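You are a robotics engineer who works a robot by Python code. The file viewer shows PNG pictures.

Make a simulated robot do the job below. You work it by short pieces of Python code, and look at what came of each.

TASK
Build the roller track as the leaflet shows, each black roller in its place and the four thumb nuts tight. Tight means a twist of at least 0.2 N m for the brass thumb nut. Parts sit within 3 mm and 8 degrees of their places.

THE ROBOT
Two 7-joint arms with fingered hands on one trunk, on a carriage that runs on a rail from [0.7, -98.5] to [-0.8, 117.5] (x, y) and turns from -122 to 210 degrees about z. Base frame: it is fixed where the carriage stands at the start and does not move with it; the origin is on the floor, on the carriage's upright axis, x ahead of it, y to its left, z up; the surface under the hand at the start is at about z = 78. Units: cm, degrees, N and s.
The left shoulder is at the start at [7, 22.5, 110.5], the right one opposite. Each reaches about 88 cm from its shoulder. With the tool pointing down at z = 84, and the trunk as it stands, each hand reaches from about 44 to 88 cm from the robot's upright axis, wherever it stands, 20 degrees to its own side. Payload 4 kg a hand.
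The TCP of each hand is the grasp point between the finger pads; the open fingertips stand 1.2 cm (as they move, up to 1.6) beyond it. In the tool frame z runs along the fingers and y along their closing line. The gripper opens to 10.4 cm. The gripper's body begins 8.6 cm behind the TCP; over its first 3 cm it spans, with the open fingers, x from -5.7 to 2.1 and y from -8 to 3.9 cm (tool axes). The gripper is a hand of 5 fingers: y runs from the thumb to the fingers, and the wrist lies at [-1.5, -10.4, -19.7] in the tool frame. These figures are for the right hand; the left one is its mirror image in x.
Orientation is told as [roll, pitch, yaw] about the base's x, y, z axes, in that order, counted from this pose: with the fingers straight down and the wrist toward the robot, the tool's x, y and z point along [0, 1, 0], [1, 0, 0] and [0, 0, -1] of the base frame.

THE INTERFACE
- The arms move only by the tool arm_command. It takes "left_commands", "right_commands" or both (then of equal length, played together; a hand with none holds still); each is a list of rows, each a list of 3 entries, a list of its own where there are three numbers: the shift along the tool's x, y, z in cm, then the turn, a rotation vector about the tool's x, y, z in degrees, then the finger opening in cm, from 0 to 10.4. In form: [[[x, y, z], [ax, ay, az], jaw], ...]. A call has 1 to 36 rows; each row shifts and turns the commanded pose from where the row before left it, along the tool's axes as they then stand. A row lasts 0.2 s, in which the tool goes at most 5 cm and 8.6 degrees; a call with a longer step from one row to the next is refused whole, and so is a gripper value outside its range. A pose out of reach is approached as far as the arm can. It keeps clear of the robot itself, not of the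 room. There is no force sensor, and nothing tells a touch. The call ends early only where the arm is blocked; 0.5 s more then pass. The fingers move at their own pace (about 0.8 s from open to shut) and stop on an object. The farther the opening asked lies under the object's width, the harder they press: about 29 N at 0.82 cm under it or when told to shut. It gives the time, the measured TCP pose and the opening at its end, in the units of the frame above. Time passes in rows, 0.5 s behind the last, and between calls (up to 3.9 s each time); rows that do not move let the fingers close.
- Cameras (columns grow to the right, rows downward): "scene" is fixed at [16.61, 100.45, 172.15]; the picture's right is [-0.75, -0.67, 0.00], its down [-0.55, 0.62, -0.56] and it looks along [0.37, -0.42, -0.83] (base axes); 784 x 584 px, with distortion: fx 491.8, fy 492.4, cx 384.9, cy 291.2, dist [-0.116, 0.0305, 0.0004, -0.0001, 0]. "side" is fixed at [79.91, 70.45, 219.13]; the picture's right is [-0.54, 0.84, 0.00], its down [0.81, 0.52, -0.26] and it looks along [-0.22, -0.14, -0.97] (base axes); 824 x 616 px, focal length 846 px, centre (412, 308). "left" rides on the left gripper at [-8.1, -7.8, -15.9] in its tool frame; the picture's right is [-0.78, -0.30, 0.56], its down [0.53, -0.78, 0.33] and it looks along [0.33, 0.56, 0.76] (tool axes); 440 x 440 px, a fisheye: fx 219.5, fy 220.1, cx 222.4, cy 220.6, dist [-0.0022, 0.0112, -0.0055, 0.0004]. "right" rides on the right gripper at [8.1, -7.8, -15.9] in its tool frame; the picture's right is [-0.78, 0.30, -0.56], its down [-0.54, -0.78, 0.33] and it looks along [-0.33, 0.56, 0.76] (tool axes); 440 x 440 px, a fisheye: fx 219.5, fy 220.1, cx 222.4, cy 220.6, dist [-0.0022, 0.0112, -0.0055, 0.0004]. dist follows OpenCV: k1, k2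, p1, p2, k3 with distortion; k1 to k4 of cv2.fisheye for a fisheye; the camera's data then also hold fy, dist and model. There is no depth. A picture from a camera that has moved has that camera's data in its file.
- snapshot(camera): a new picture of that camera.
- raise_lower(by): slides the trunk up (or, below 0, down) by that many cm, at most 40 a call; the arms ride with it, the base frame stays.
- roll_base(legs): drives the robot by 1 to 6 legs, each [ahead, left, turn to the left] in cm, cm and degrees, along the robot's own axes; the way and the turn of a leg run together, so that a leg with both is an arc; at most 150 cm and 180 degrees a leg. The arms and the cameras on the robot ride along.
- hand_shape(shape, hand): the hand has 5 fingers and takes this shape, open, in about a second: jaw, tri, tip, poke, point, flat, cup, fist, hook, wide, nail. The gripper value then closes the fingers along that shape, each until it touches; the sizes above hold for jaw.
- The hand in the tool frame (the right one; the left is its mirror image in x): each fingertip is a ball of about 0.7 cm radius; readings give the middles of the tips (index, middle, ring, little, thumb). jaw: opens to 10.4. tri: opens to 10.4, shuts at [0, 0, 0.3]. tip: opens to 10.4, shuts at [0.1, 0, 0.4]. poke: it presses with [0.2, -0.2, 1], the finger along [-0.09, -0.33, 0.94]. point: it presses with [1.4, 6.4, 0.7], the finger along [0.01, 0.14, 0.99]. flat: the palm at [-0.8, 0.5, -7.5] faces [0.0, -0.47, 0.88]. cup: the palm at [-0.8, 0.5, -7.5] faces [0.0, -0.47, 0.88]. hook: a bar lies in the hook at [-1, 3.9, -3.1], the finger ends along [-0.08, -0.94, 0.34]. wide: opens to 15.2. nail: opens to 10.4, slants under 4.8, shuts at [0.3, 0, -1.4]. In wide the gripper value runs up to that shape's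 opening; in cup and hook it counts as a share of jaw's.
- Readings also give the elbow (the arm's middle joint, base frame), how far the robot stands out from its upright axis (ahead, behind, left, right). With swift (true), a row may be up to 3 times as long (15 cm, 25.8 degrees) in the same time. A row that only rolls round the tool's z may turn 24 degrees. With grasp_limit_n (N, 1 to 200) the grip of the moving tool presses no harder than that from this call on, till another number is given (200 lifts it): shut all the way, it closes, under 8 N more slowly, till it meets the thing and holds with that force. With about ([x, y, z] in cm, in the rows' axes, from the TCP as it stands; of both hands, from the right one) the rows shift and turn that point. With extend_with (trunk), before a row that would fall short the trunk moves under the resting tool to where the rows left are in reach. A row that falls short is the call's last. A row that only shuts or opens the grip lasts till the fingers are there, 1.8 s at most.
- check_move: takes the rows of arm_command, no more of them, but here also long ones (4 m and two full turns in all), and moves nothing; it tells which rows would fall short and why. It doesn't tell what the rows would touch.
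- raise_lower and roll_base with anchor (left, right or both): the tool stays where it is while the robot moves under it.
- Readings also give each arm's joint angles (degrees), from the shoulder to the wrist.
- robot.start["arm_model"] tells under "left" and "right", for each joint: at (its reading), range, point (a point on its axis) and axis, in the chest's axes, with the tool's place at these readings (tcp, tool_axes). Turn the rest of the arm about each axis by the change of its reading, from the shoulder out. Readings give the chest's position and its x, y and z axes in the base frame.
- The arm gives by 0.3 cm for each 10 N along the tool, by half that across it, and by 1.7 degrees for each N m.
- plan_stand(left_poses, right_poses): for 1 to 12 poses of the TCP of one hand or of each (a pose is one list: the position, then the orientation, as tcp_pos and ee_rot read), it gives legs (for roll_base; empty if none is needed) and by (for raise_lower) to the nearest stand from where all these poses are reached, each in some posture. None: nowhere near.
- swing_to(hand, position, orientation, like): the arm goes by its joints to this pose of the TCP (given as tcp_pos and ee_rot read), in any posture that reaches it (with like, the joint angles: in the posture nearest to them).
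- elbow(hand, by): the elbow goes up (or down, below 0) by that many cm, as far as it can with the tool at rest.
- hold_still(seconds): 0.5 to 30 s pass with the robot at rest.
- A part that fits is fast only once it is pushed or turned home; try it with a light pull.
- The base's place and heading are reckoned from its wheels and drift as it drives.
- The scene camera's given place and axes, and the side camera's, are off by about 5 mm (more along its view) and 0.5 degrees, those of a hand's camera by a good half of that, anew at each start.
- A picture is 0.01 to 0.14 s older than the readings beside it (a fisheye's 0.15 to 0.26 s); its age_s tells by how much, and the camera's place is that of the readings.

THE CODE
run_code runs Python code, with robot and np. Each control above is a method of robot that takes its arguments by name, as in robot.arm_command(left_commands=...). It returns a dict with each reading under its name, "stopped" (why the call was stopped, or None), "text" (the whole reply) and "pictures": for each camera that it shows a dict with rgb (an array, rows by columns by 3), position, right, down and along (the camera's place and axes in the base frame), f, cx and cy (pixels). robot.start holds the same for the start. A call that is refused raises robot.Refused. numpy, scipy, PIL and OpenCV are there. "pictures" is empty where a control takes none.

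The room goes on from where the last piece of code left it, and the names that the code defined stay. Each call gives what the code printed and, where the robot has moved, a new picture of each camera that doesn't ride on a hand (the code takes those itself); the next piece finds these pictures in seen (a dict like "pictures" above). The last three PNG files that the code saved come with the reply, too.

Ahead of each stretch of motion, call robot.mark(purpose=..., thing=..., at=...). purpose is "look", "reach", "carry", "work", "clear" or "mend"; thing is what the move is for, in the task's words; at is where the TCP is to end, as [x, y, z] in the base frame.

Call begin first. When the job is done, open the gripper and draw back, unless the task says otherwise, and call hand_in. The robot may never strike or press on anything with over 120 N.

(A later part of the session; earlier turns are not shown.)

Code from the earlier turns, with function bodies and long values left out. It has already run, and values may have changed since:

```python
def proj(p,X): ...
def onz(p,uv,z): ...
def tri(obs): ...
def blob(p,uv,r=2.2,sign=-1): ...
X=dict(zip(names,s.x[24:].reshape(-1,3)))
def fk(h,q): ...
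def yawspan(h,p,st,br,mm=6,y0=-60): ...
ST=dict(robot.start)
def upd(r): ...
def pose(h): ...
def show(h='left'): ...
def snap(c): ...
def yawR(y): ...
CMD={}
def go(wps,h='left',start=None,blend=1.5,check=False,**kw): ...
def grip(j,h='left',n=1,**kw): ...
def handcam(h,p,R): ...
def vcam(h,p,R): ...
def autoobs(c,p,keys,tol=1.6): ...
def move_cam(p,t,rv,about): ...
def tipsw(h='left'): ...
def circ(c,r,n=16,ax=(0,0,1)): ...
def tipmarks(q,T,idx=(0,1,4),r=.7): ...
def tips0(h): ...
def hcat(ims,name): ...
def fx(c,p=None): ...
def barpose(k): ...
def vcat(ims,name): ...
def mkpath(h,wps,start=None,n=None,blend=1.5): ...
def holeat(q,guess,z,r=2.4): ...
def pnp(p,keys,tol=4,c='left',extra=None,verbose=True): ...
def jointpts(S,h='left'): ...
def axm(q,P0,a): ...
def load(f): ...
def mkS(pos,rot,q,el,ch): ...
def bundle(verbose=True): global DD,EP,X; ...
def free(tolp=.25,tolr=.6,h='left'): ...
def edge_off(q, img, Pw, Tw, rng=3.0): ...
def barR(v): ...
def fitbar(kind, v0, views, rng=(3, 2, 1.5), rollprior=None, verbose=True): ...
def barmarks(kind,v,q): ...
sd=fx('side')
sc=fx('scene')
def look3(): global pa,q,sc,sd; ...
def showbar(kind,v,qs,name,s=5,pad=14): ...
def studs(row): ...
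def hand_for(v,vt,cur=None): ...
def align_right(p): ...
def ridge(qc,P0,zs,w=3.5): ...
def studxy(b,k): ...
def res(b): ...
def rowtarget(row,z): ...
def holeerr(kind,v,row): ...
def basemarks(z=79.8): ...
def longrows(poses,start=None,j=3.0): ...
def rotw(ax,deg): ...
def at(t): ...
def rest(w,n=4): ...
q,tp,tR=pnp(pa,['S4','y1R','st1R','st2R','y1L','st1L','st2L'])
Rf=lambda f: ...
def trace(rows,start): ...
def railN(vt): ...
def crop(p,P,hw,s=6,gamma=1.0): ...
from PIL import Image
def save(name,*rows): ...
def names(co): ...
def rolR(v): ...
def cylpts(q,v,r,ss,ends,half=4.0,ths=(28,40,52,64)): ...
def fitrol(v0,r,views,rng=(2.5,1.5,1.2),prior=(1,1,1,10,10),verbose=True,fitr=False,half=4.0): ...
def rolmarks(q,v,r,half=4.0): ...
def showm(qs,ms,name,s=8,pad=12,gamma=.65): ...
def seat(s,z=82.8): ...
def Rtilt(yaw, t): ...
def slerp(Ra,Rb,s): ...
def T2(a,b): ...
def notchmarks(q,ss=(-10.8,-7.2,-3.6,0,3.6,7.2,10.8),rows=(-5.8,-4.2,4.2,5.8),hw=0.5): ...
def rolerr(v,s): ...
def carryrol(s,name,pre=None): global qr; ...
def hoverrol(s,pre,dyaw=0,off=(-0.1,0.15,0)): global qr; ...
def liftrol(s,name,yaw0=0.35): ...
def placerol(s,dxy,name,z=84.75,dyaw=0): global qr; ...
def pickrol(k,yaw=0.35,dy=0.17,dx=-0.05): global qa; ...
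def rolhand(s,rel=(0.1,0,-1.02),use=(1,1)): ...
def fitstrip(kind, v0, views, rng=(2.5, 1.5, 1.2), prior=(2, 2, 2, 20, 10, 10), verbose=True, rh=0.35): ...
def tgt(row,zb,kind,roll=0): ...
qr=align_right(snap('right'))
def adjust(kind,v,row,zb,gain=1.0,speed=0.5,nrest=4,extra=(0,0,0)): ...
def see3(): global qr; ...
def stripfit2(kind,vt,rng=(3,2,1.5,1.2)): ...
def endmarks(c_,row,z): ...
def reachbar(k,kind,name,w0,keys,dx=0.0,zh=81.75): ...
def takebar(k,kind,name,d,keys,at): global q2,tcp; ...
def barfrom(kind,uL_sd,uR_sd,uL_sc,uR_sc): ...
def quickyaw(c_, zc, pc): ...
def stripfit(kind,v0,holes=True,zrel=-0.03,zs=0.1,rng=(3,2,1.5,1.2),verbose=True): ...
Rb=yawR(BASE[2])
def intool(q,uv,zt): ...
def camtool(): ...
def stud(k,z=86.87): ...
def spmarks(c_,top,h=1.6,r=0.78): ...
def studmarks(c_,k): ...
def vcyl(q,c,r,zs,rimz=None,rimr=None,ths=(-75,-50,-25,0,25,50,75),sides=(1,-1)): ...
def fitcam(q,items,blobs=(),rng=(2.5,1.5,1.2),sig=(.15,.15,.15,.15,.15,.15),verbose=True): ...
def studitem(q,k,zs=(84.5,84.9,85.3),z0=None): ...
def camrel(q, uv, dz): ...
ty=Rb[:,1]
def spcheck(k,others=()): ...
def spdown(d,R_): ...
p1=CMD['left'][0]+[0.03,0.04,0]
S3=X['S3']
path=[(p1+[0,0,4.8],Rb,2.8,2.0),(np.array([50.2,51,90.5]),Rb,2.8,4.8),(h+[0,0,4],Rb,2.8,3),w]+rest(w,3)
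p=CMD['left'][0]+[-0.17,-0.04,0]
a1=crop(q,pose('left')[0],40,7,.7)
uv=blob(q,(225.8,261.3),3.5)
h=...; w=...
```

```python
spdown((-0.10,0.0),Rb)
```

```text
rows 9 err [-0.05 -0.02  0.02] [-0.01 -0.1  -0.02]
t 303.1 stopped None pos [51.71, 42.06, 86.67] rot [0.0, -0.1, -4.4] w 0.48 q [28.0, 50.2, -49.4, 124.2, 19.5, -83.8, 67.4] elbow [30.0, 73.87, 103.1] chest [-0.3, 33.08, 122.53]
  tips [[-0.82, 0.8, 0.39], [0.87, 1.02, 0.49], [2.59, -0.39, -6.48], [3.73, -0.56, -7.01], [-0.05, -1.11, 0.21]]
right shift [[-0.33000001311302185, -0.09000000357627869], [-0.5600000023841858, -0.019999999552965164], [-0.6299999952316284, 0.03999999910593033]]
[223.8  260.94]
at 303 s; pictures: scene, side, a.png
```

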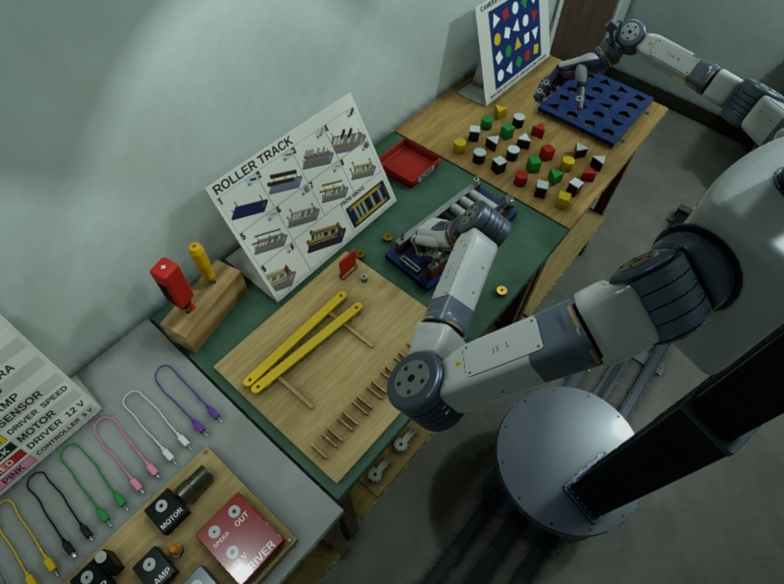

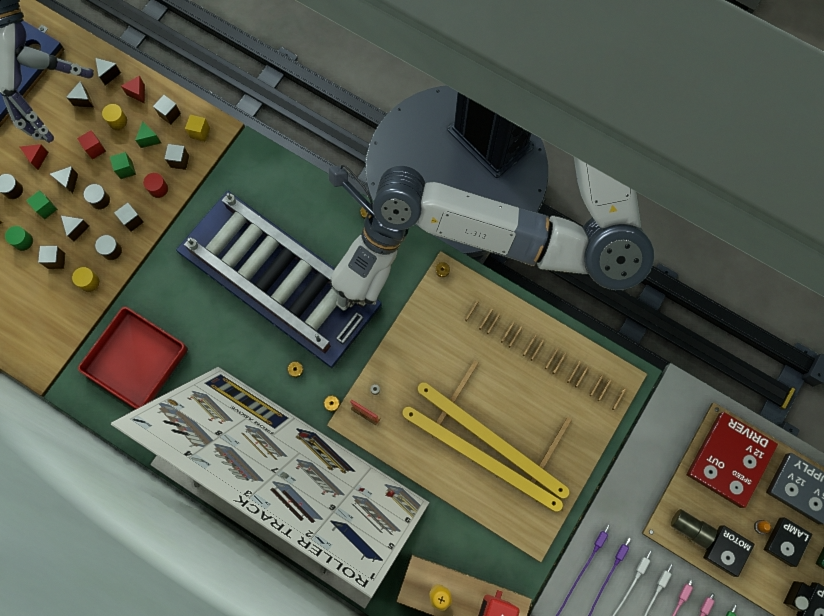

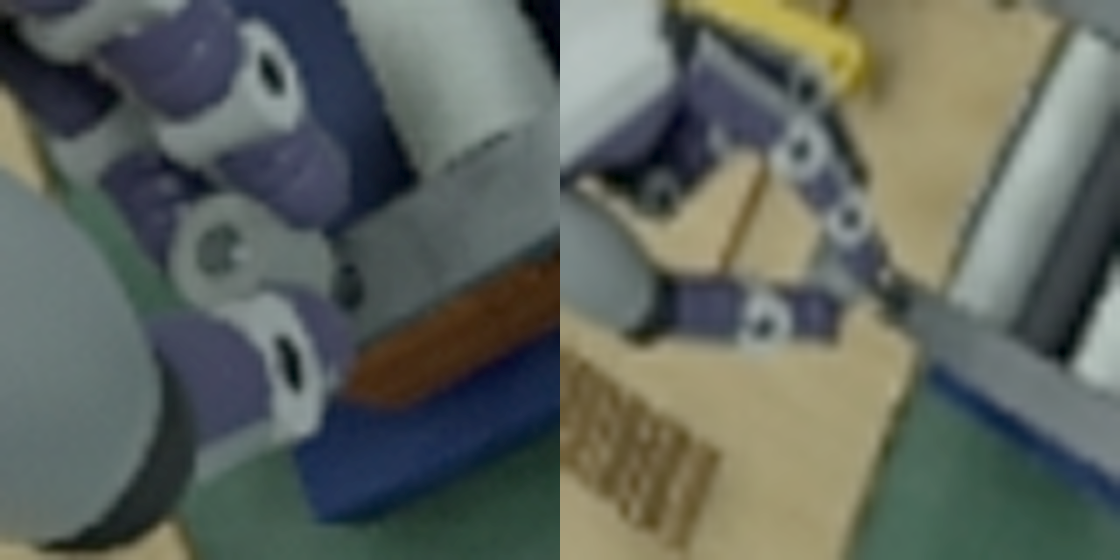

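```python
p1=CMD['left'][0]+[0.03,0.0,0]; p1[2]=85.42
R4=yawR(-95)
S4=X['S4']; h=S4-0.12*R4[:,1]+[-0.05,0.05,2.2]; w=(h,R4,2.8,1.5)
path=[(p1+[0,0,4.8],Rb,2.8,2.0),(np.array([61.5,52,90.0]),yawR(-88),2.8,3),(h+[0,0,3],R4,2.8,2.5),w]+rest(w,3)
go(path,start=(p1,Rb),blend=2,check=True)
go([(p1,Rb,0,.5)],start=CMD['left'],blend=0.0)
robot.mark(purpose='clear',thing='spacer',at=(p1+[0,0,4.8]).tolist())
grip(2.8)
robot.mark(purpose='reach',thing='spacer',at=(S4-[0,0,.15]).tolist())
go(path,start=CMD['left'],blend=2)
see3()
save('a.png',[crop(q,S4,100,3,.7),crop(qr,S4,50,6,.7)],[crop(sd,stud('NL',85),25,12,.7),crop(sc,S4,40,7,.7)])
uv=blob(q,proj(q,S4),3.5)
print(onz(q,uv,S4[2]), 'in tool', pose('left')[1].T@(onz(q,uv,S4[2])-pose('left')[0]))
```

```text
21 every row is in reach
left fingertips at the last pose, as now bent (base frame): [[62.5, 52.6, 83.2], [64.2, 52.3, 83.2], [66.0, 53.5, 90.1], [67.1, 53.6, 90.6], [63.5, 54.4, 83.3]]
rows 3 err [ 0.18 -0.09 -0.02] [ 0.08 -0.21  0.08]
t 304.0 stopped None pos [51.97, 41.99, 85.4] rot [0.1, -0.2, -4.3] w 0.47 q [26.9, 49.8, -50.0, 122.9, 18.1, -82.2, 67.6] elbow [29.94, 74.09, 102.41] chest [-0.31, 33.09, 122.53]
  tips [[-0.82, 0.8, 0.39], [0.87, 1.02, 0.49], [2.59, -0.39, -6.48], [3.73, -0.56, -7.01], [-0.05, -1.11, 0.21]]
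t 305.5 stopped None pos [51.96, 41.99, 85.44] rot [0.0, -0.2, -4.3] w 2.59 q [26.9, 49.8, -50.0, 122.9, 18.1, -82.3, 67.6] elbow [29.97, 74.21, 102.42] chest [-0.31, 33.09, 122.53]
  tips [[-0.83, 2.06, 0.45], [0.92, 2.13, 0.5], [2.47, -0.67, -5.54], [3.79, -0.76, -6.31], [0.01, -2.14, 0.3]]
rows 21 err [ 0.13 -0.1   0.11] [0.12 0.19 0.2 ]
t 309.9 stopped None pos [63.58, 53.25, 82.45] rot [-0.2, 0.1, -94.8] w 2.58 q [45.1, 49.6, -47.2, 63.4, 100.0, -75.1, -82.2] elbow [35.45, 72.63, 107.2] chest [-0.31, 33.09, 122.58]
  tips [[-0.83, 2.06, 0.45], [0.92, 2.13, 0.5], [2.47, -0.67, -5.54], [3.64, -0.83, -6.22], [0.01, -2.14, 0.3]]
right shift [[-0.36000001430511475, -0.009999999776482582], [-0.6000000238418579, -0.019999999552965164], [-0.6700000166893005, 0.10000000149011612]]
Traceback (most recent call last):
  File "code162", line 13, in <module>
    save('a.png',[crop(q,S4,100,3,.7),crop(qr,S4,50,6,.7)],[crop(sd,stud('NL',85),25,12,.7),crop(sc,S4,40,7,.7)])
    ~~~~^^^^^^^^^^^^^^^^^^^^^^^^^^^^^^^^^^^^^^^^^^^^^^^^^^^^^^^^^^^^^^^^^^^^^^^^^^^^^^^^^^^^^^^^^^^^^^^^^^^^^^^^^
  File "code68", line 10, in save
    rr=[np.hstack(r) if isinstance(r,(list,tuple)) else r for r in rows]
        ~~~~~~~~~^^^
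ValueError: all the input array dimensions except for the concatenation axis must match exactly, but along dimension 0, the array at index 0 has size 600 and the array at index 1 has size 560
at 310 s; pictures: scene, side
```

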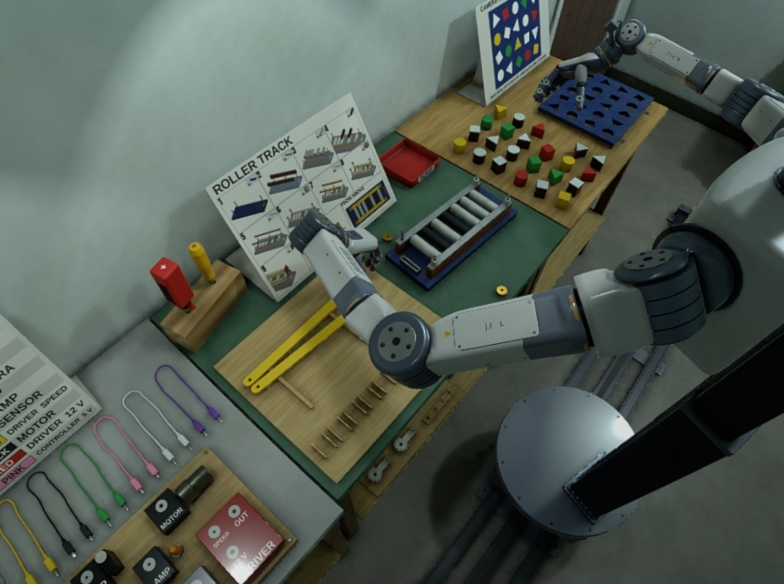

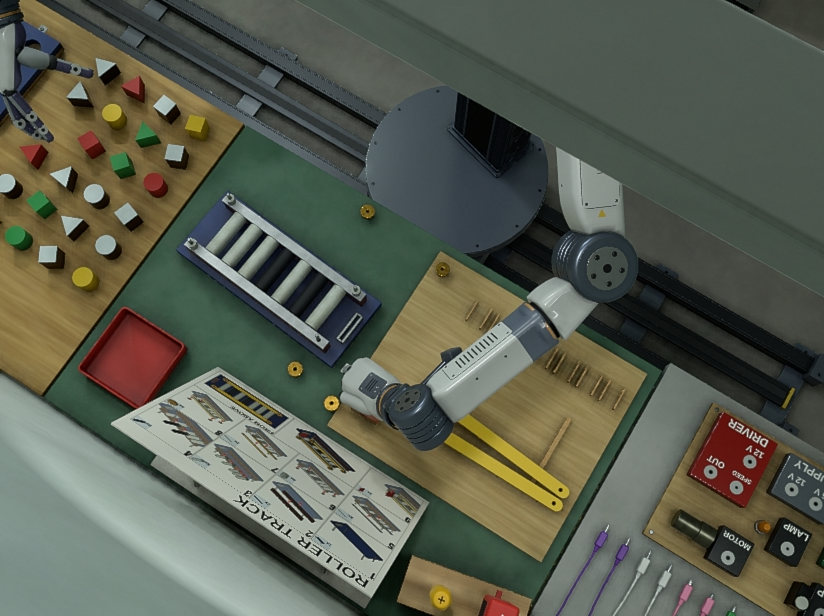

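```python
save('a.png',[crop(q,S4,100,3,.7),crop(qr,S4+[0,0,3],30,10,.7)],[crop(sd,stud('NL',85),25,12,.7),crop(sc,S4,30,10,.7)])
uv=blob(q,proj(q,S4),3.5)
print(onz(q,uv,S4[2]), 'in tool', pose('left')[1].T@(onz(q,uv,S4[2])-pose('left')[0]))
Image.fromarray(q['rgb']).resize((1320,1320),Image.BICUBIC).save('b.png')
QS4=q
```

```text
[63.5  53.1  80.14] in tool [-0.05  0.16  2.3 ]
at 310 s; pictures: a.png, b.png
```

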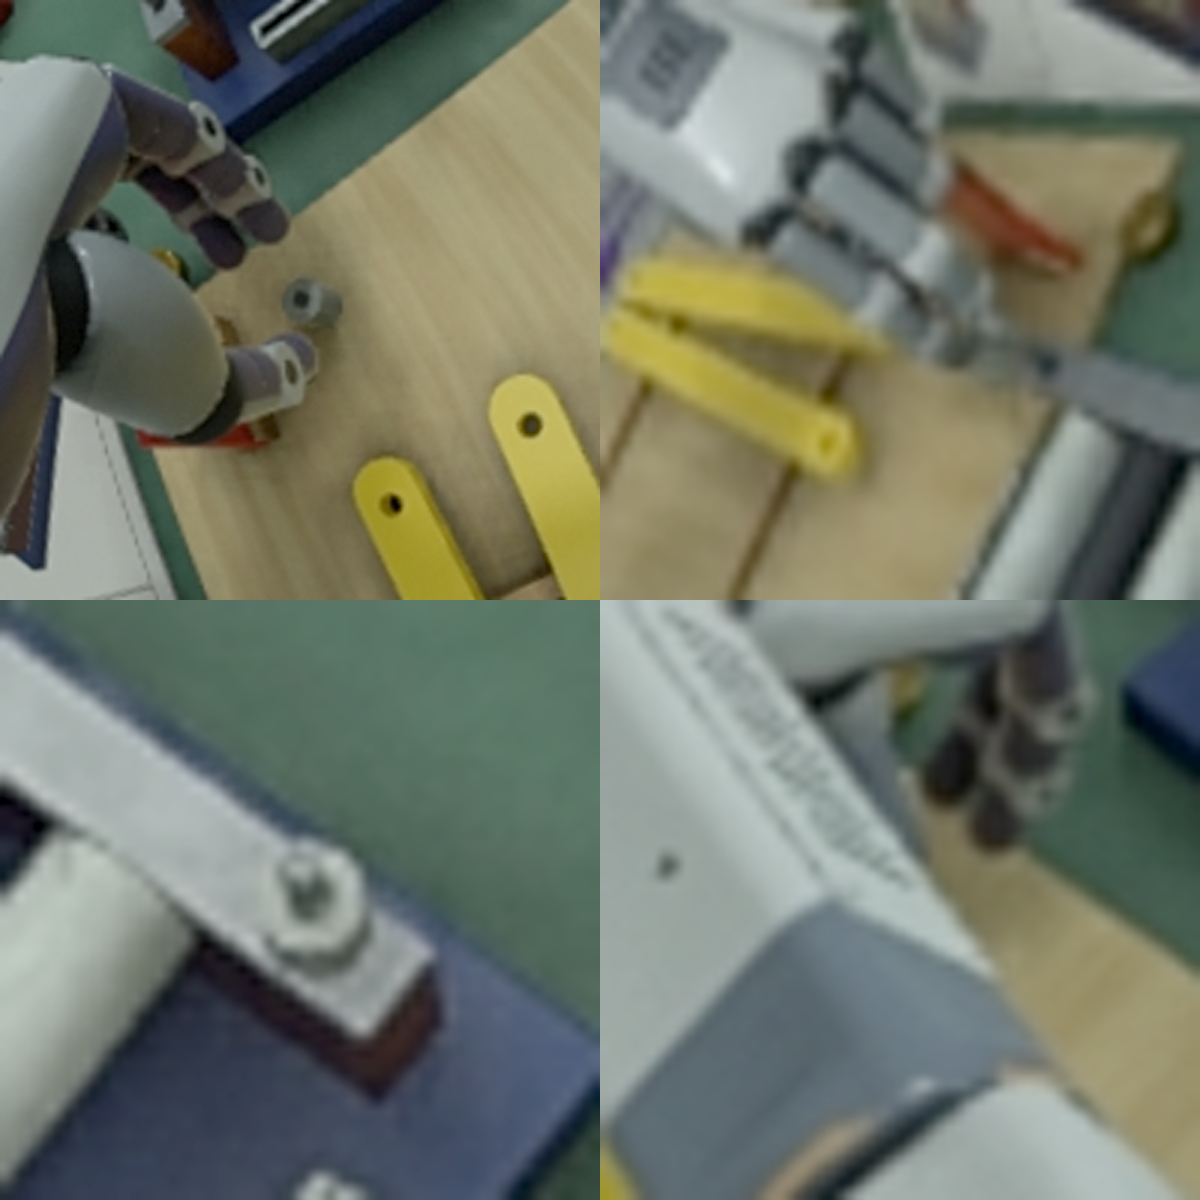

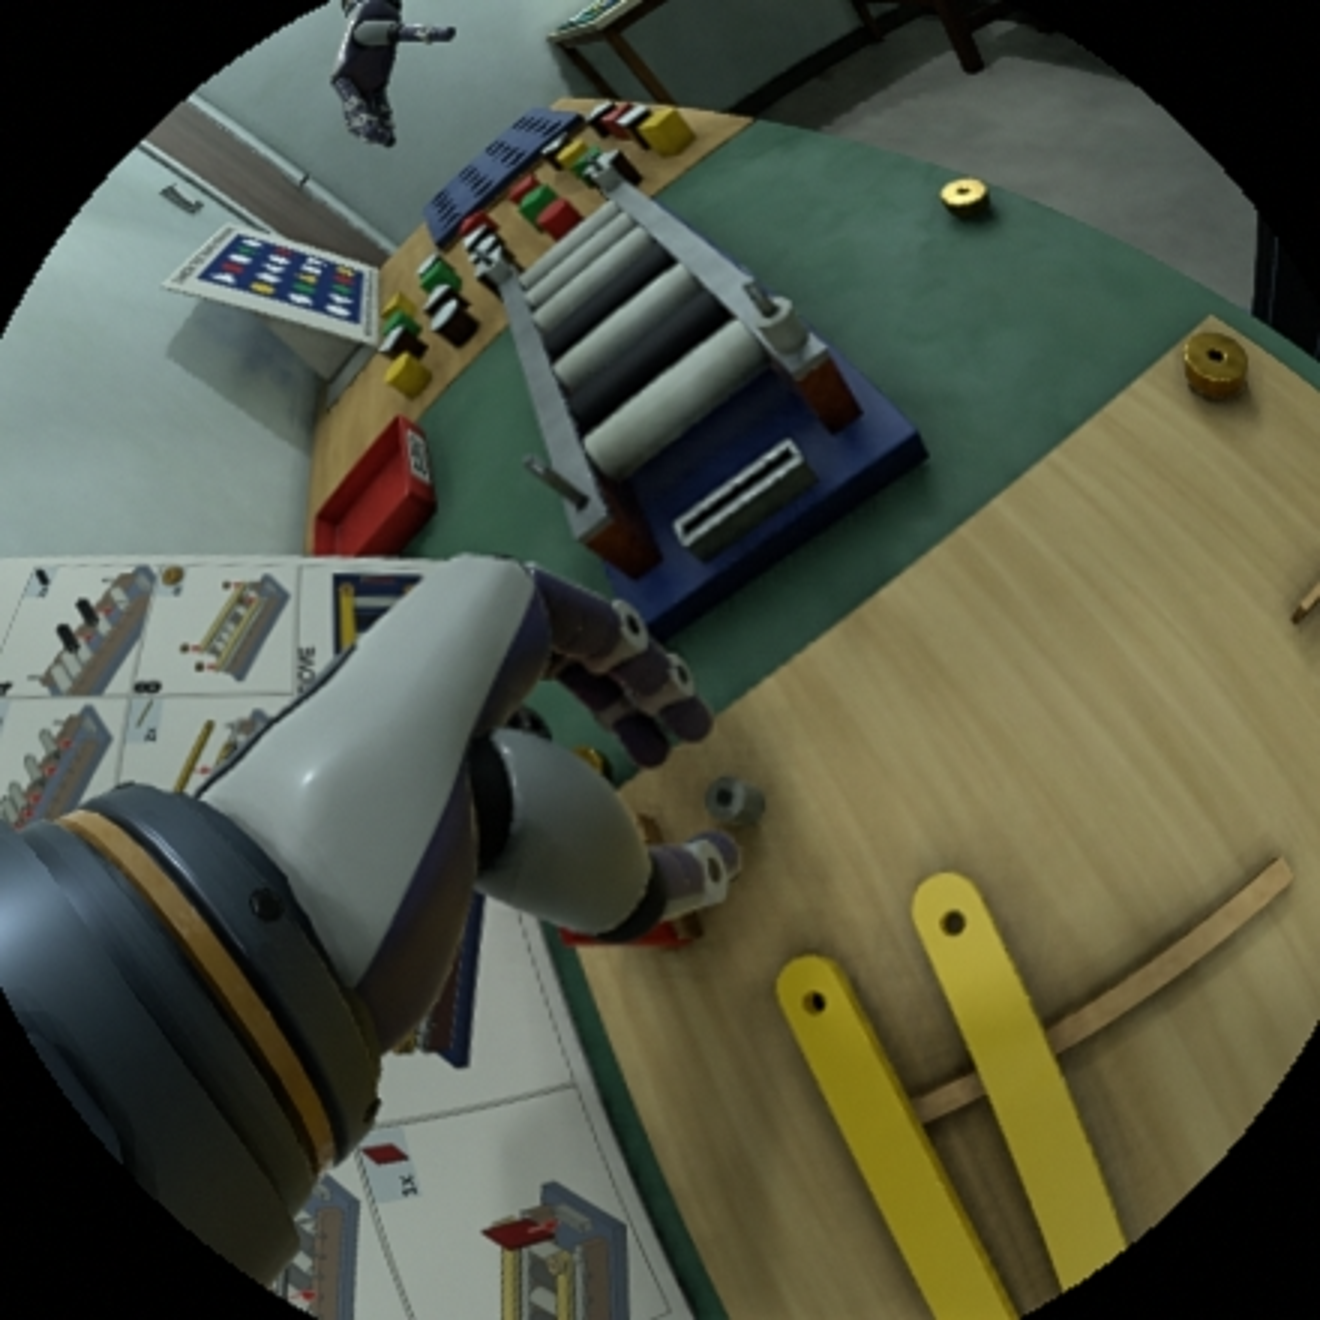

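```python
p=CMD['left'][0]+[0.0,-0.05,0]; p[2]=S4[2]-0.22
go([(p,R4,2.8,1.0)],start=CMD['left'])
grip(0,n=2,grasp_limit_n=6)
look3(); a1=crop(q,pose('left')[0],40,7,.7); uv=blob(q,(225.8,261.3),3.5); print(uv)
save('b.png',[a1])
if np.hypot(*(uv-[225.8,261]))<2.5 and ST['left_grip_width']>0.25:
    p0=CMD['left'][0]
    h=stud('FL')-0.24*R4[:,1]-0.07*R4[:,0]+[-0.05,-0.05,0]; h[2]=88.7
    robot.mark(purpose='carry',thing='spacer',at=[h[0],h[1],85.4])
    w=(h,R4,0,0.8)
    go([(p0+[0,0,1.6],R4,0,.8),(np.array([63.0,51,88.8]),R4,0,2.5),(h+[.2,2.2,2],R4,0,2.5),(h+[0,0,1.0],R4,0,1.2),w]+rest(w,5),start=CMD['left'],blend=1.0)
    see3()
    qq,top=spcheck('FL')
    showm([qq,qr,sc],[np.vstack([spmarks(c_,top),studmarks(c_,'FL')]) for c_ in (qq,qr,sc)],'a.png',s=12)
```

```text
rows 4 err [ 0.28 -0.26  1.04] [-0.64 -1.65  0.21]
t 311.2 stopped None pos [63.73, 53.04, 80.96] rot [1.7, -0.5, -94.8] w 2.58 q [43.5, 48.6, -46.5, 61.9, 100.0, -72.9, -85.1] elbow [35.29, 72.24, 106.45] chest [-0.47, 33.02, 122.7]
  tips [[-0.83, 2.06, 0.45], [0.92, 2.13, 0.5], [2.47, -0.67, -5.54], [3.66, -0.92, -6.16], [0.01, -2.14, 0.3]]
t 312.7 stopped None pos [63.6, 52.94, 81.1] rot [1.5, -0.4, -94.7] w 0.11 q [43.6, 48.5, -46.6, 61.8, 99.9, -73.2, -84.8] elbow [35.22, 72.14, 106.54] chest [-0.5, 33.0, 122.69]
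  tips [[-0.84, 0.55, 0.42], [0.9, 0.58, 0.28], [2.51, -0.62, -5.89], [3.61, -0.82, -6.42], [0.16, -0.61, 0.17]]
[224.79 261.11]
at 313 s; pictures: scene, side, b.png
```

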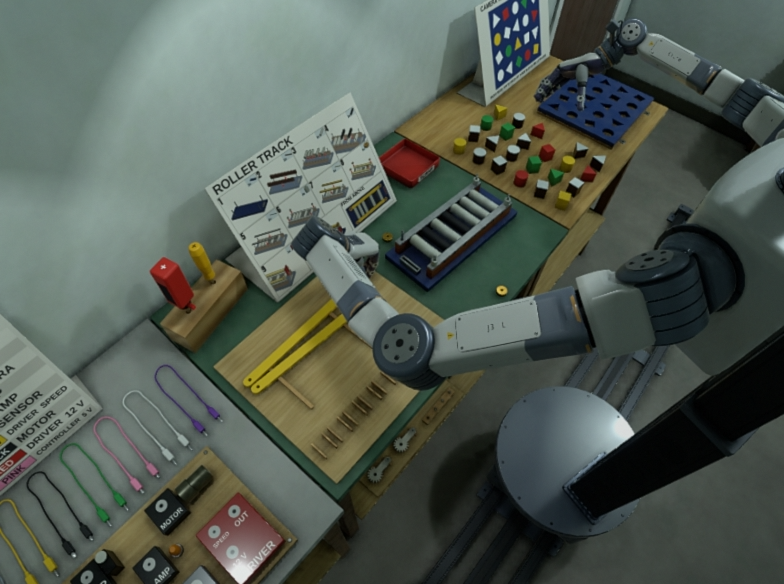

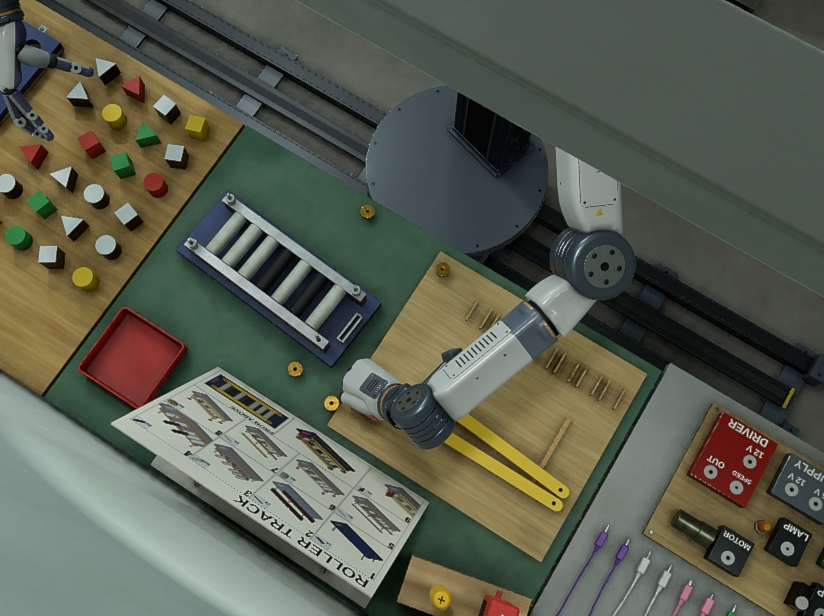

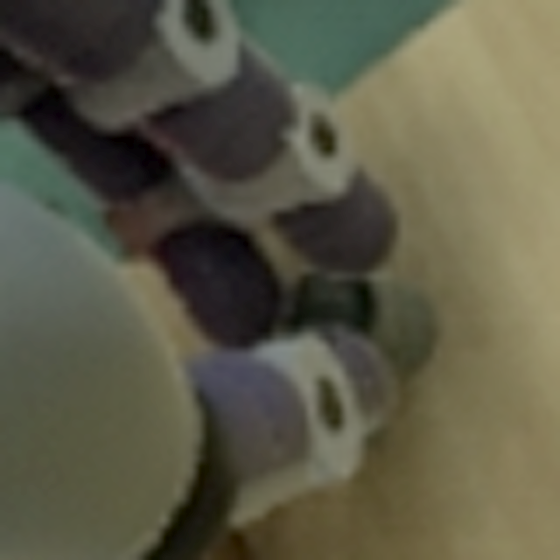

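```python
see3()
P=np.array([66.5,53.5,83])
save('a.png',[crop(q,P,100,3,.6),crop(qr,P,25,12,.6)],[crop(sd,P,30,10,.6),crop(sc,P,30,10,.6)])
print(tipsw())
```

```text
right shift [[-0.10000000149011612, -0.10000000149011612], [-0.3700000047683716, -0.5699999928474426], [-0.4699999988079071, -0.36000001430511475]]
[[62.73 52.46 80.66]
 [64.46 52.29 80.85]
 [66.   53.41 87.05]
 [67.1  53.52 87.61]
 [63.81 53.53 80.93]]
at 313 s; pictures: a.png
```

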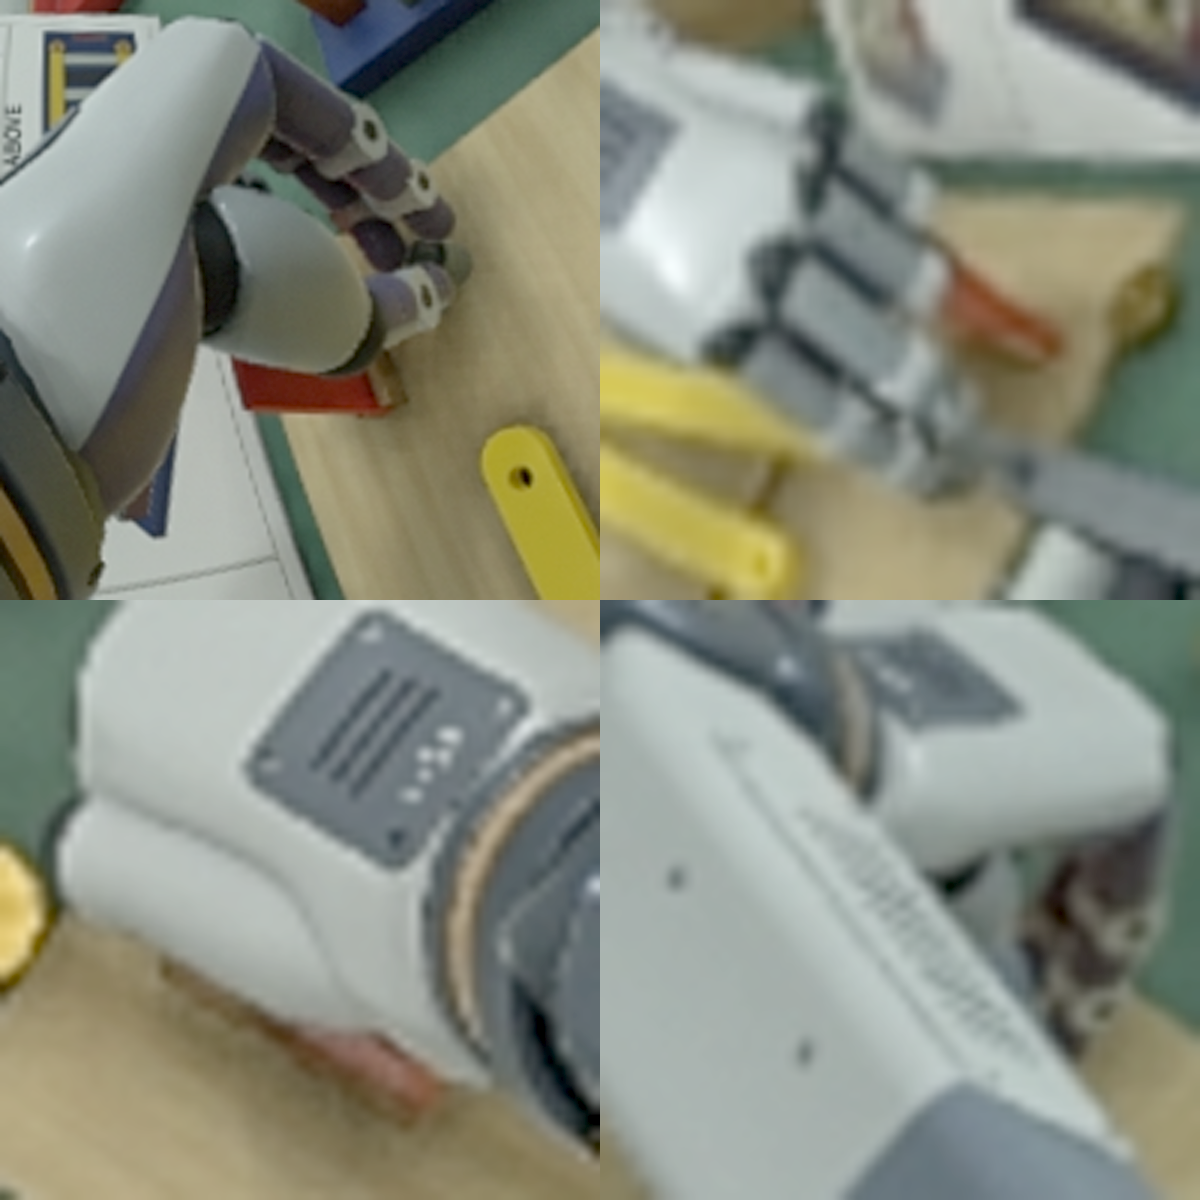

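```python
robot.mark(purpose='mend',thing='spacer',at=(S4-[0,0,.2]).tolist())
R4=yawR(-120)
h=S4-0.12*R4[:,1]+[-0.05,0.0,2.2]; w=(h,R4,2.8,1.5)
p0=CMD['left'][0]
path=[(p0+[0,0,2.6],yawR(-95),2.8,1.3),w]+rest(w,3)
go(path,start=CMD['left'],blend=.3,check=True)
go(path,start=CMD['left'],blend=.3)
see3()
P=np.array([66.5,53.5,82])
save('a.png',[crop(q,P,100,3,.6),crop(qr,P,25,12,.6)],[crop(sd,P,30,10,.6),crop(sc,P,30,10,.6)])
uv=blob(q,proj(q,S4),3.5)
print(onz(q,uv,S4[2]), 'in tool', pose('left')[1].T@(onz(q,uv,S4[2])-pose('left')[0]))
```

```text
7 every row is in reach
left fingertips at the last pose, as now bent (base frame): [[62.4, 53.2, 82.0], [64.0, 52.3, 82.1], [66.0, 52.6, 88.2], [67.0, 52.1, 88.8], [63.9, 53.7, 82.2]]
rows 7 err [-0.06  0.12 -0.07] [-0.1  -0.17  0.3 ]
t 314.3 stopped None pos [63.44, 53.4, 82.27] rot [0.2, 0.0, -119.7] w 2.69 q [52.9, 41.6, -50.4, 49.0, 97.1, -92.0, -107.0] elbow [38.86, 68.08, 107.7] chest [-0.23, 33.02, 122.59]
  tips [[-0.89, 2.09, 0.51], [0.91, 2.09, 0.42], [2.47, -0.71, -5.58], [3.75, -0.76, -6.22], [0.03, -2.23, 0.29]]
right shift [[-0.5099999904632568, 0.03999999910593033], [-0.6700000166893005, -0.07999999821186066], [-0.7799999713897705, 0.029999999329447746]]
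[63.67 53.49 80.14] in tool [ 0.15 -0.2   2.13]
at 314 s; pictures: scene, side, a.png
```

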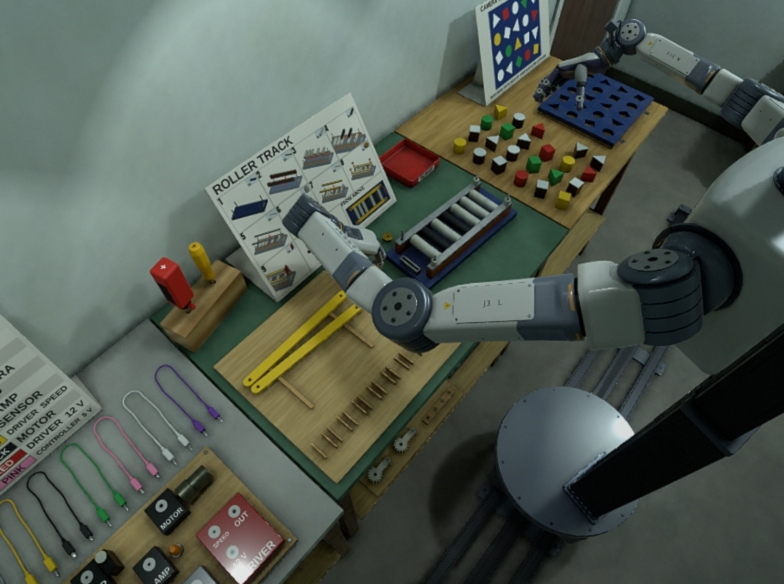

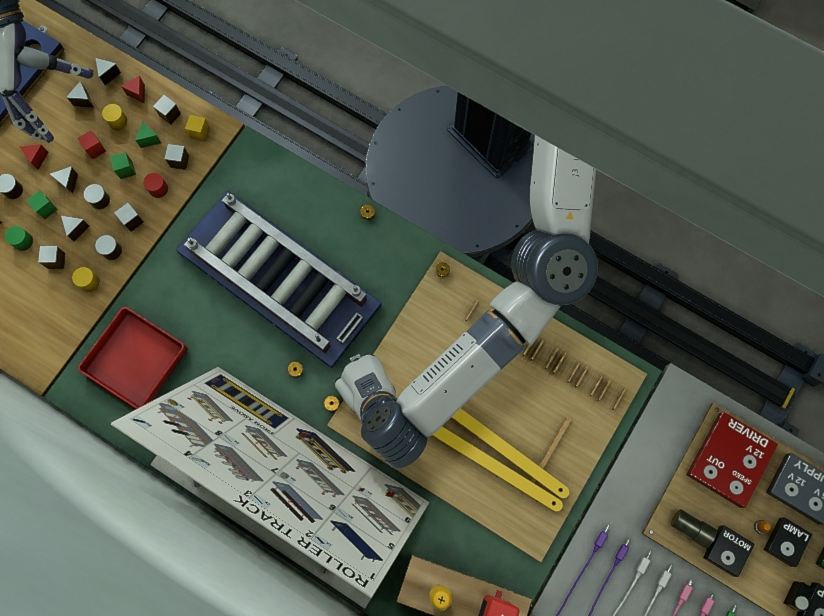

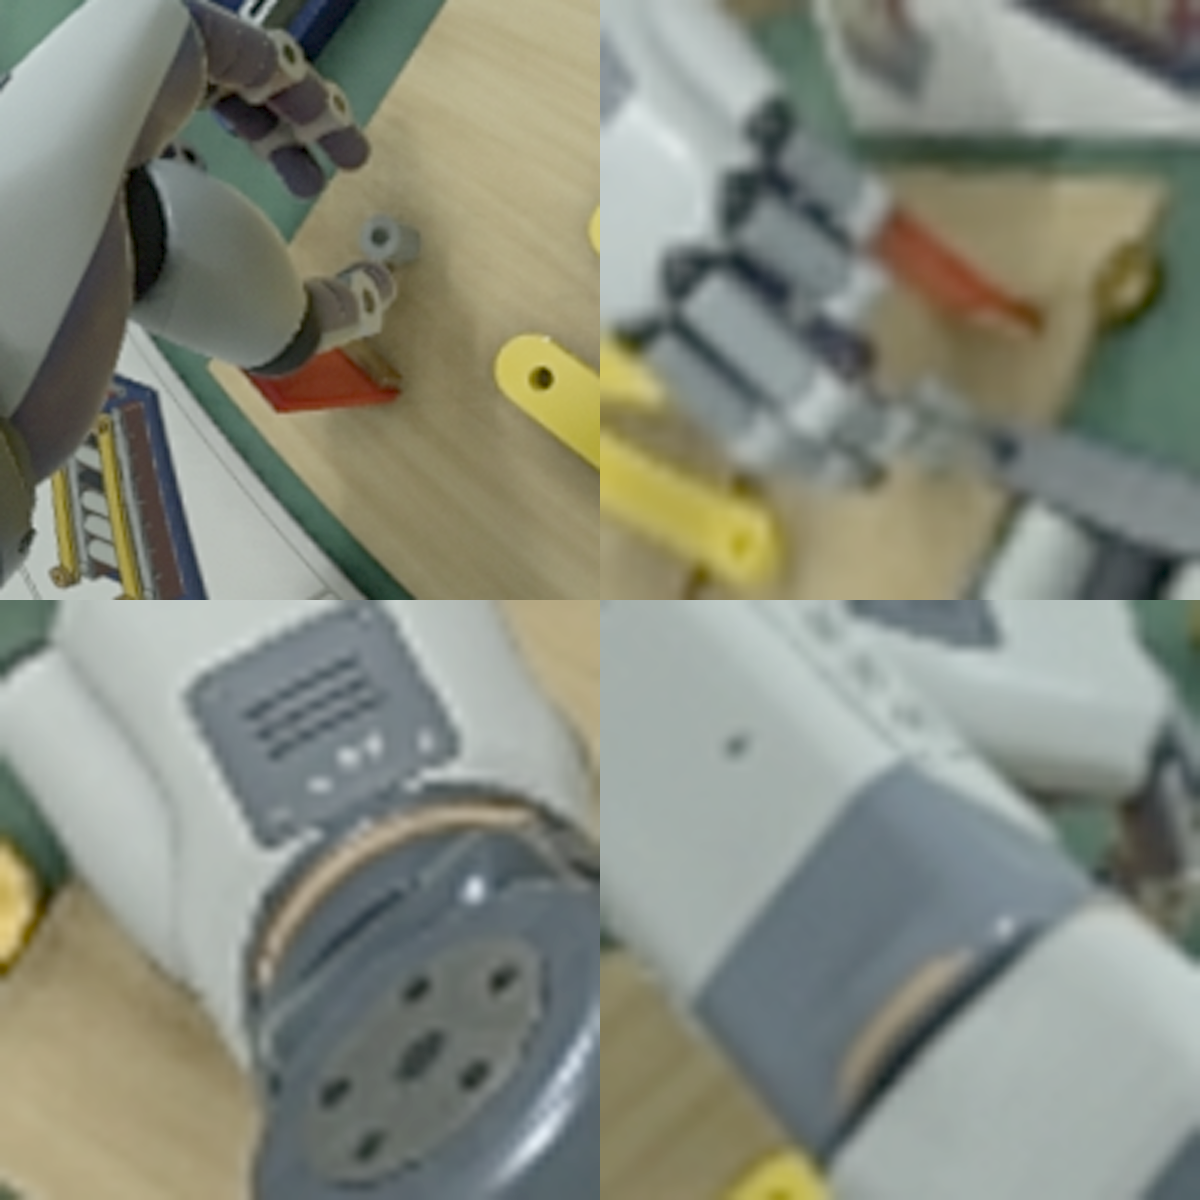

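```python
cands=[(k,v) for k,v in globals().items() if isinstance(v,dict) and 'rgb' in v]
print([(k,v['rgb'].shape[:2]) for k,v in cands])
```

```text
[('q', (440, 440)), ('pl', (440, 440)), ('pr', (440, 440)), ('pp', (440, 440)), ('pl2', (440, 440)), ('pr2', (440, 440)), ('sd', (616, 824)), ('sc', (584, 784)), ('pa', (440, 440)), ('pb', (440, 440)), ('pr3', (440, 440)), ('qr', (440, 440)), ('sc1', (584, 784)), ('qv', (440, 440)), ('qa', (440, 440)), ('q2', (440, 440)), ('qq', (440, 440)), ('QS4', (440, 440))]
at 314 s; pictures: none, as the robot has not moved
```

```python
sd0=dict(sd,rgb=robot.start['pictures']['side']['rgb']); sc0=dict(sc,rgb=robot.start['pictures']['scene']['rgb'])
def boxmarks(c,yaw,L,T,z0,z1):
    a=np.radians(yaw); u=np.array([-np.sin(a),np.cos(a),0]); n=np.array([np.cos(a),np.sin(a),0])
    return np.array([np.r_[c[:2],z]+u*s*L/2+n*t*T/2 for z in (z1,z0) for s in (1,-1) for t in (1,-1)])
B=boxmarks([67.8,54.5],0,5,.5,78.6,83)
showm([sd0,sc0,q],[proj(c_,B) for c_ in (sd0,sc0,q)],'a.png',s=14,pad=8)
```

```text
at 314 s; pictures: a.png
```

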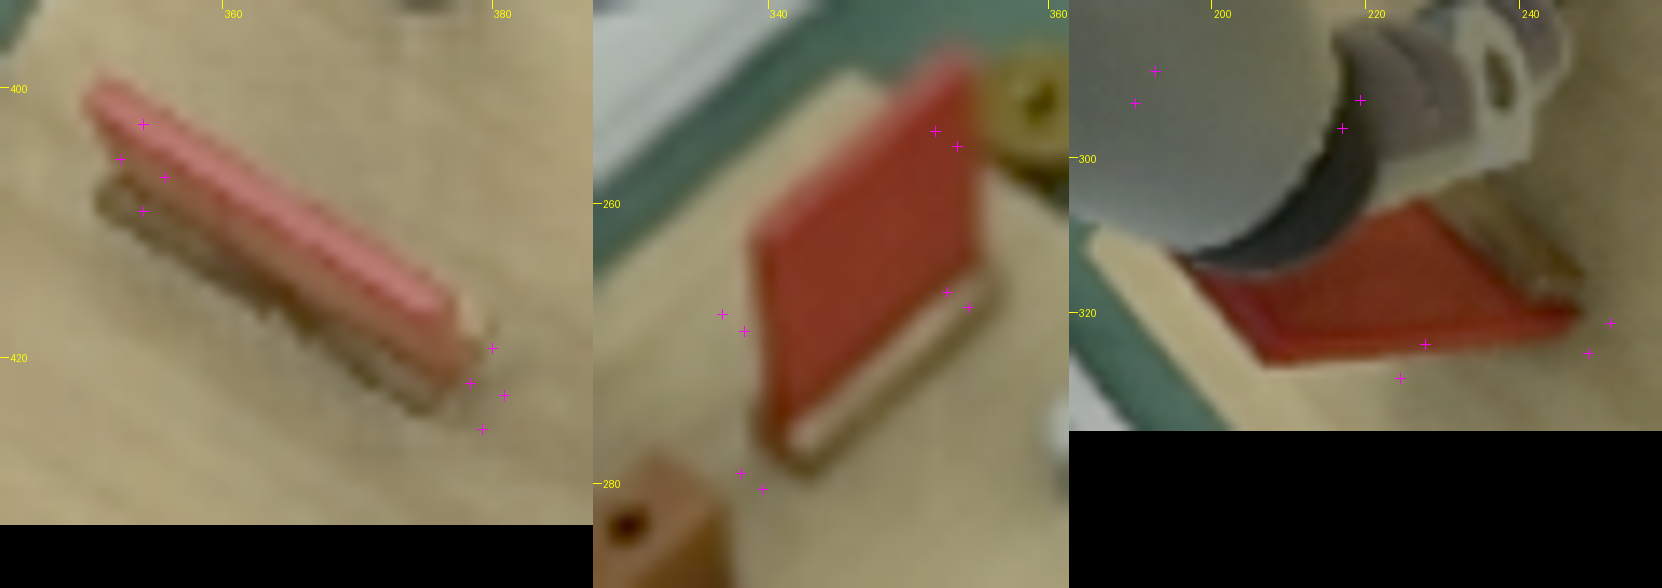

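```python
A1=tri([(sd0,np.array([376.2,416.3])),(sc0,np.array([339.6,262.0])),(q,np.array([206.5,325.0]))]); print(A1)
A2=tri([(sd0,np.array([350.8,400.3])),(sc0,np.array([353.8,249.2]))]); print(A2)
print(np.linalg.norm(A1[0]-A2[0]), onz(q,(247.5,321.3),78.6))
```

```text
(array([67.7 , 56.46, 85.09]), [array([0.1, 0.3]), array([-0.7, -0.3]), array([ 0.6, -2.7])])
(array([67.7 , 51.61, 84.99]), [array([0., 0.]), array([ 0., -0.])])
4.851838144611425 [67.83 56.62 78.6 ]
at 314 s; pictures: none, as the robot has not moved
```

```python
R4=yawR(-124)
p=CMD['left'][0]+[0.27,0.2,0]; p[2]=80.03
go([(p+[0,0,1.6],R4,2.8,1.0),(p,R4,2.8,.6)]+rest((p,R4,2.8),1),start=CMD['left'],blend=.3)
see3()
P=np.array([66.5,53.5,82])
save('a.png',[crop(q,P,100,3,.6),crop(qr,P,25,12,.6)])
uv=blob(q,proj(q,[63.67,53.49,80.14]),3.5)
print(uv,onz(q,uv,S4[2]), 'in tool', pose('left')[1].T@(onz(q,uv,S4[2])-pose('left')[0]))
```

```text
rows 5 err [-0.12 -0.02 -0.05] [-0.06 -0.08  0.1 ]
t 315.7 stopped None pos [63.65, 53.46, 79.98] rot [0.1, 0.0, -123.9] w 2.69 q [54.1, 37.8, -51.6, 40.9, 95.2, -93.2, -114.9] elbow [39.86, 65.88, 107.23] chest [-0.25, 33.04, 122.59]
  tips [[-0.89, 2.09, 0.51], [0.91, 2.09, 0.42], [2.47, -0.71, -5.58], [3.75, -0.76, -6.22], [0.03, -2.23, 0.29]]
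right shift [[-0.36000001430511475, -0.019999999552965164], [-0.5600000023841858, -0.03999999910593033], [-0.6499999761581421, 0.07000000029802322]]
[228.17 260.04] [63.61 53.42 80.14] in tool [-0.01  0.05 -0.16]
at 316 s; pictures: scene, side, a.png
```

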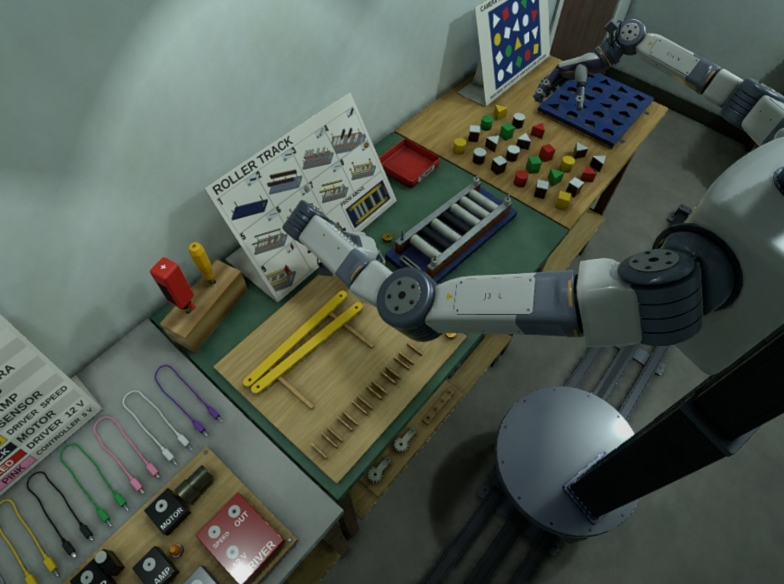

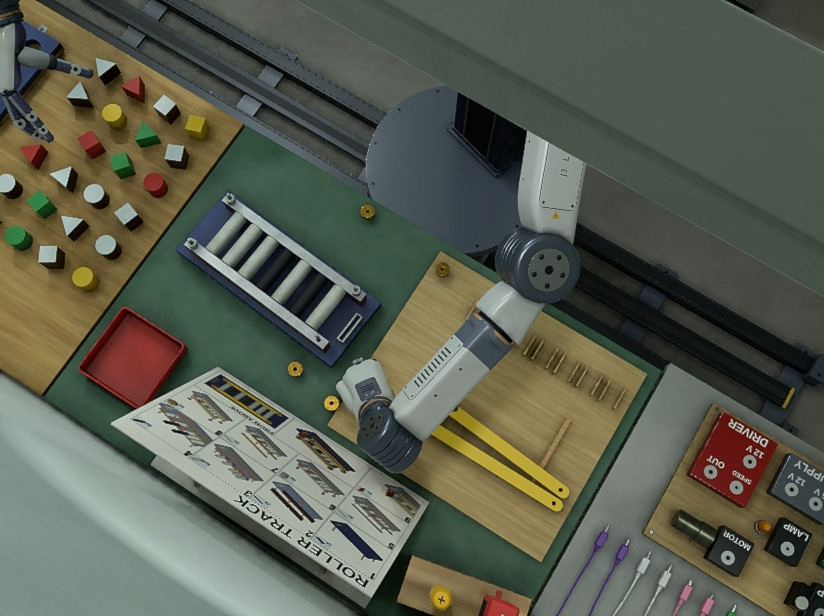

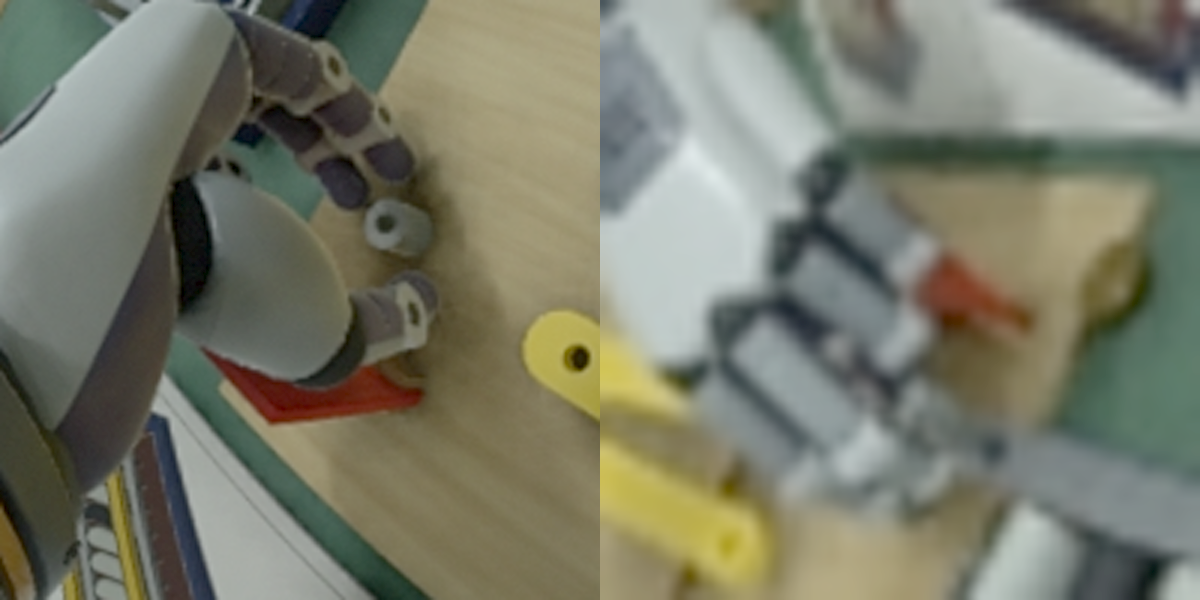

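```python
robot.mark(purpose='reach',thing='spacer',at=CMD['left'][0].tolist())
grip(0,n=2,grasp_limit_n=6)
look3(); a1=crop(q,pose('left')[0],40,7,.7); uv=blob(q,(225.8,261.3),3.5); print(uv)
save('b.png',[a1])
if np.hypot(*(uv-[225.8,261]))<2.5 and ST['left_grip_width']>0.25:
    p0=CMD['left'][0]
    h=stud('FL')+[-0.26,-0.07,0]; h[2]=88.7
    robot.mark(purpose='carry',thing='spacer',at=[h[0],h[1],85.4])
    w=(h,Rb,0,0.8)
    go([(p0+[-.2,0,1.6],R4,0,.8),(p0+[-.8,-.5,5],yawR(-118),0,2),(np.array([62.4,49,90]),yawR(-72),0,2.5),(h+[.1,1.5,2],yawR(-14),0,2.5),(h+[0,0,1.0],Rb,0,1.2),w]+rest(w,5),start=CMD['left'],blend=1.0)
    see3()
    qq,top=spcheck('FL')
    showm([qq,qr,sc],[np.vstack([spmarks(c_,top),studmarks(c_,'FL')]) for c_ in (qq,qr,sc)],'a.png',s=12)
```

```text
t 317.2 stopped None pos [63.63, 53.48, 80.02] rot [0.1, 0.1, -123.9] w 0.62 q [54.1, 37.8, -51.6, 41.0, 95.2, -93.2, -114.8] elbow [39.86, 65.88, 107.23] chest [-0.27, 33.04, 122.59]
  tips [[-0.89, 0.8, 0.38], [0.85, 0.48, 0.24], [2.48, -0.65, -5.78], [3.66, -0.86, -6.61], [0.06, -1.08, 0.22]]
[228.69 263.67]
at 317 s; pictures: scene, side, b.png
```

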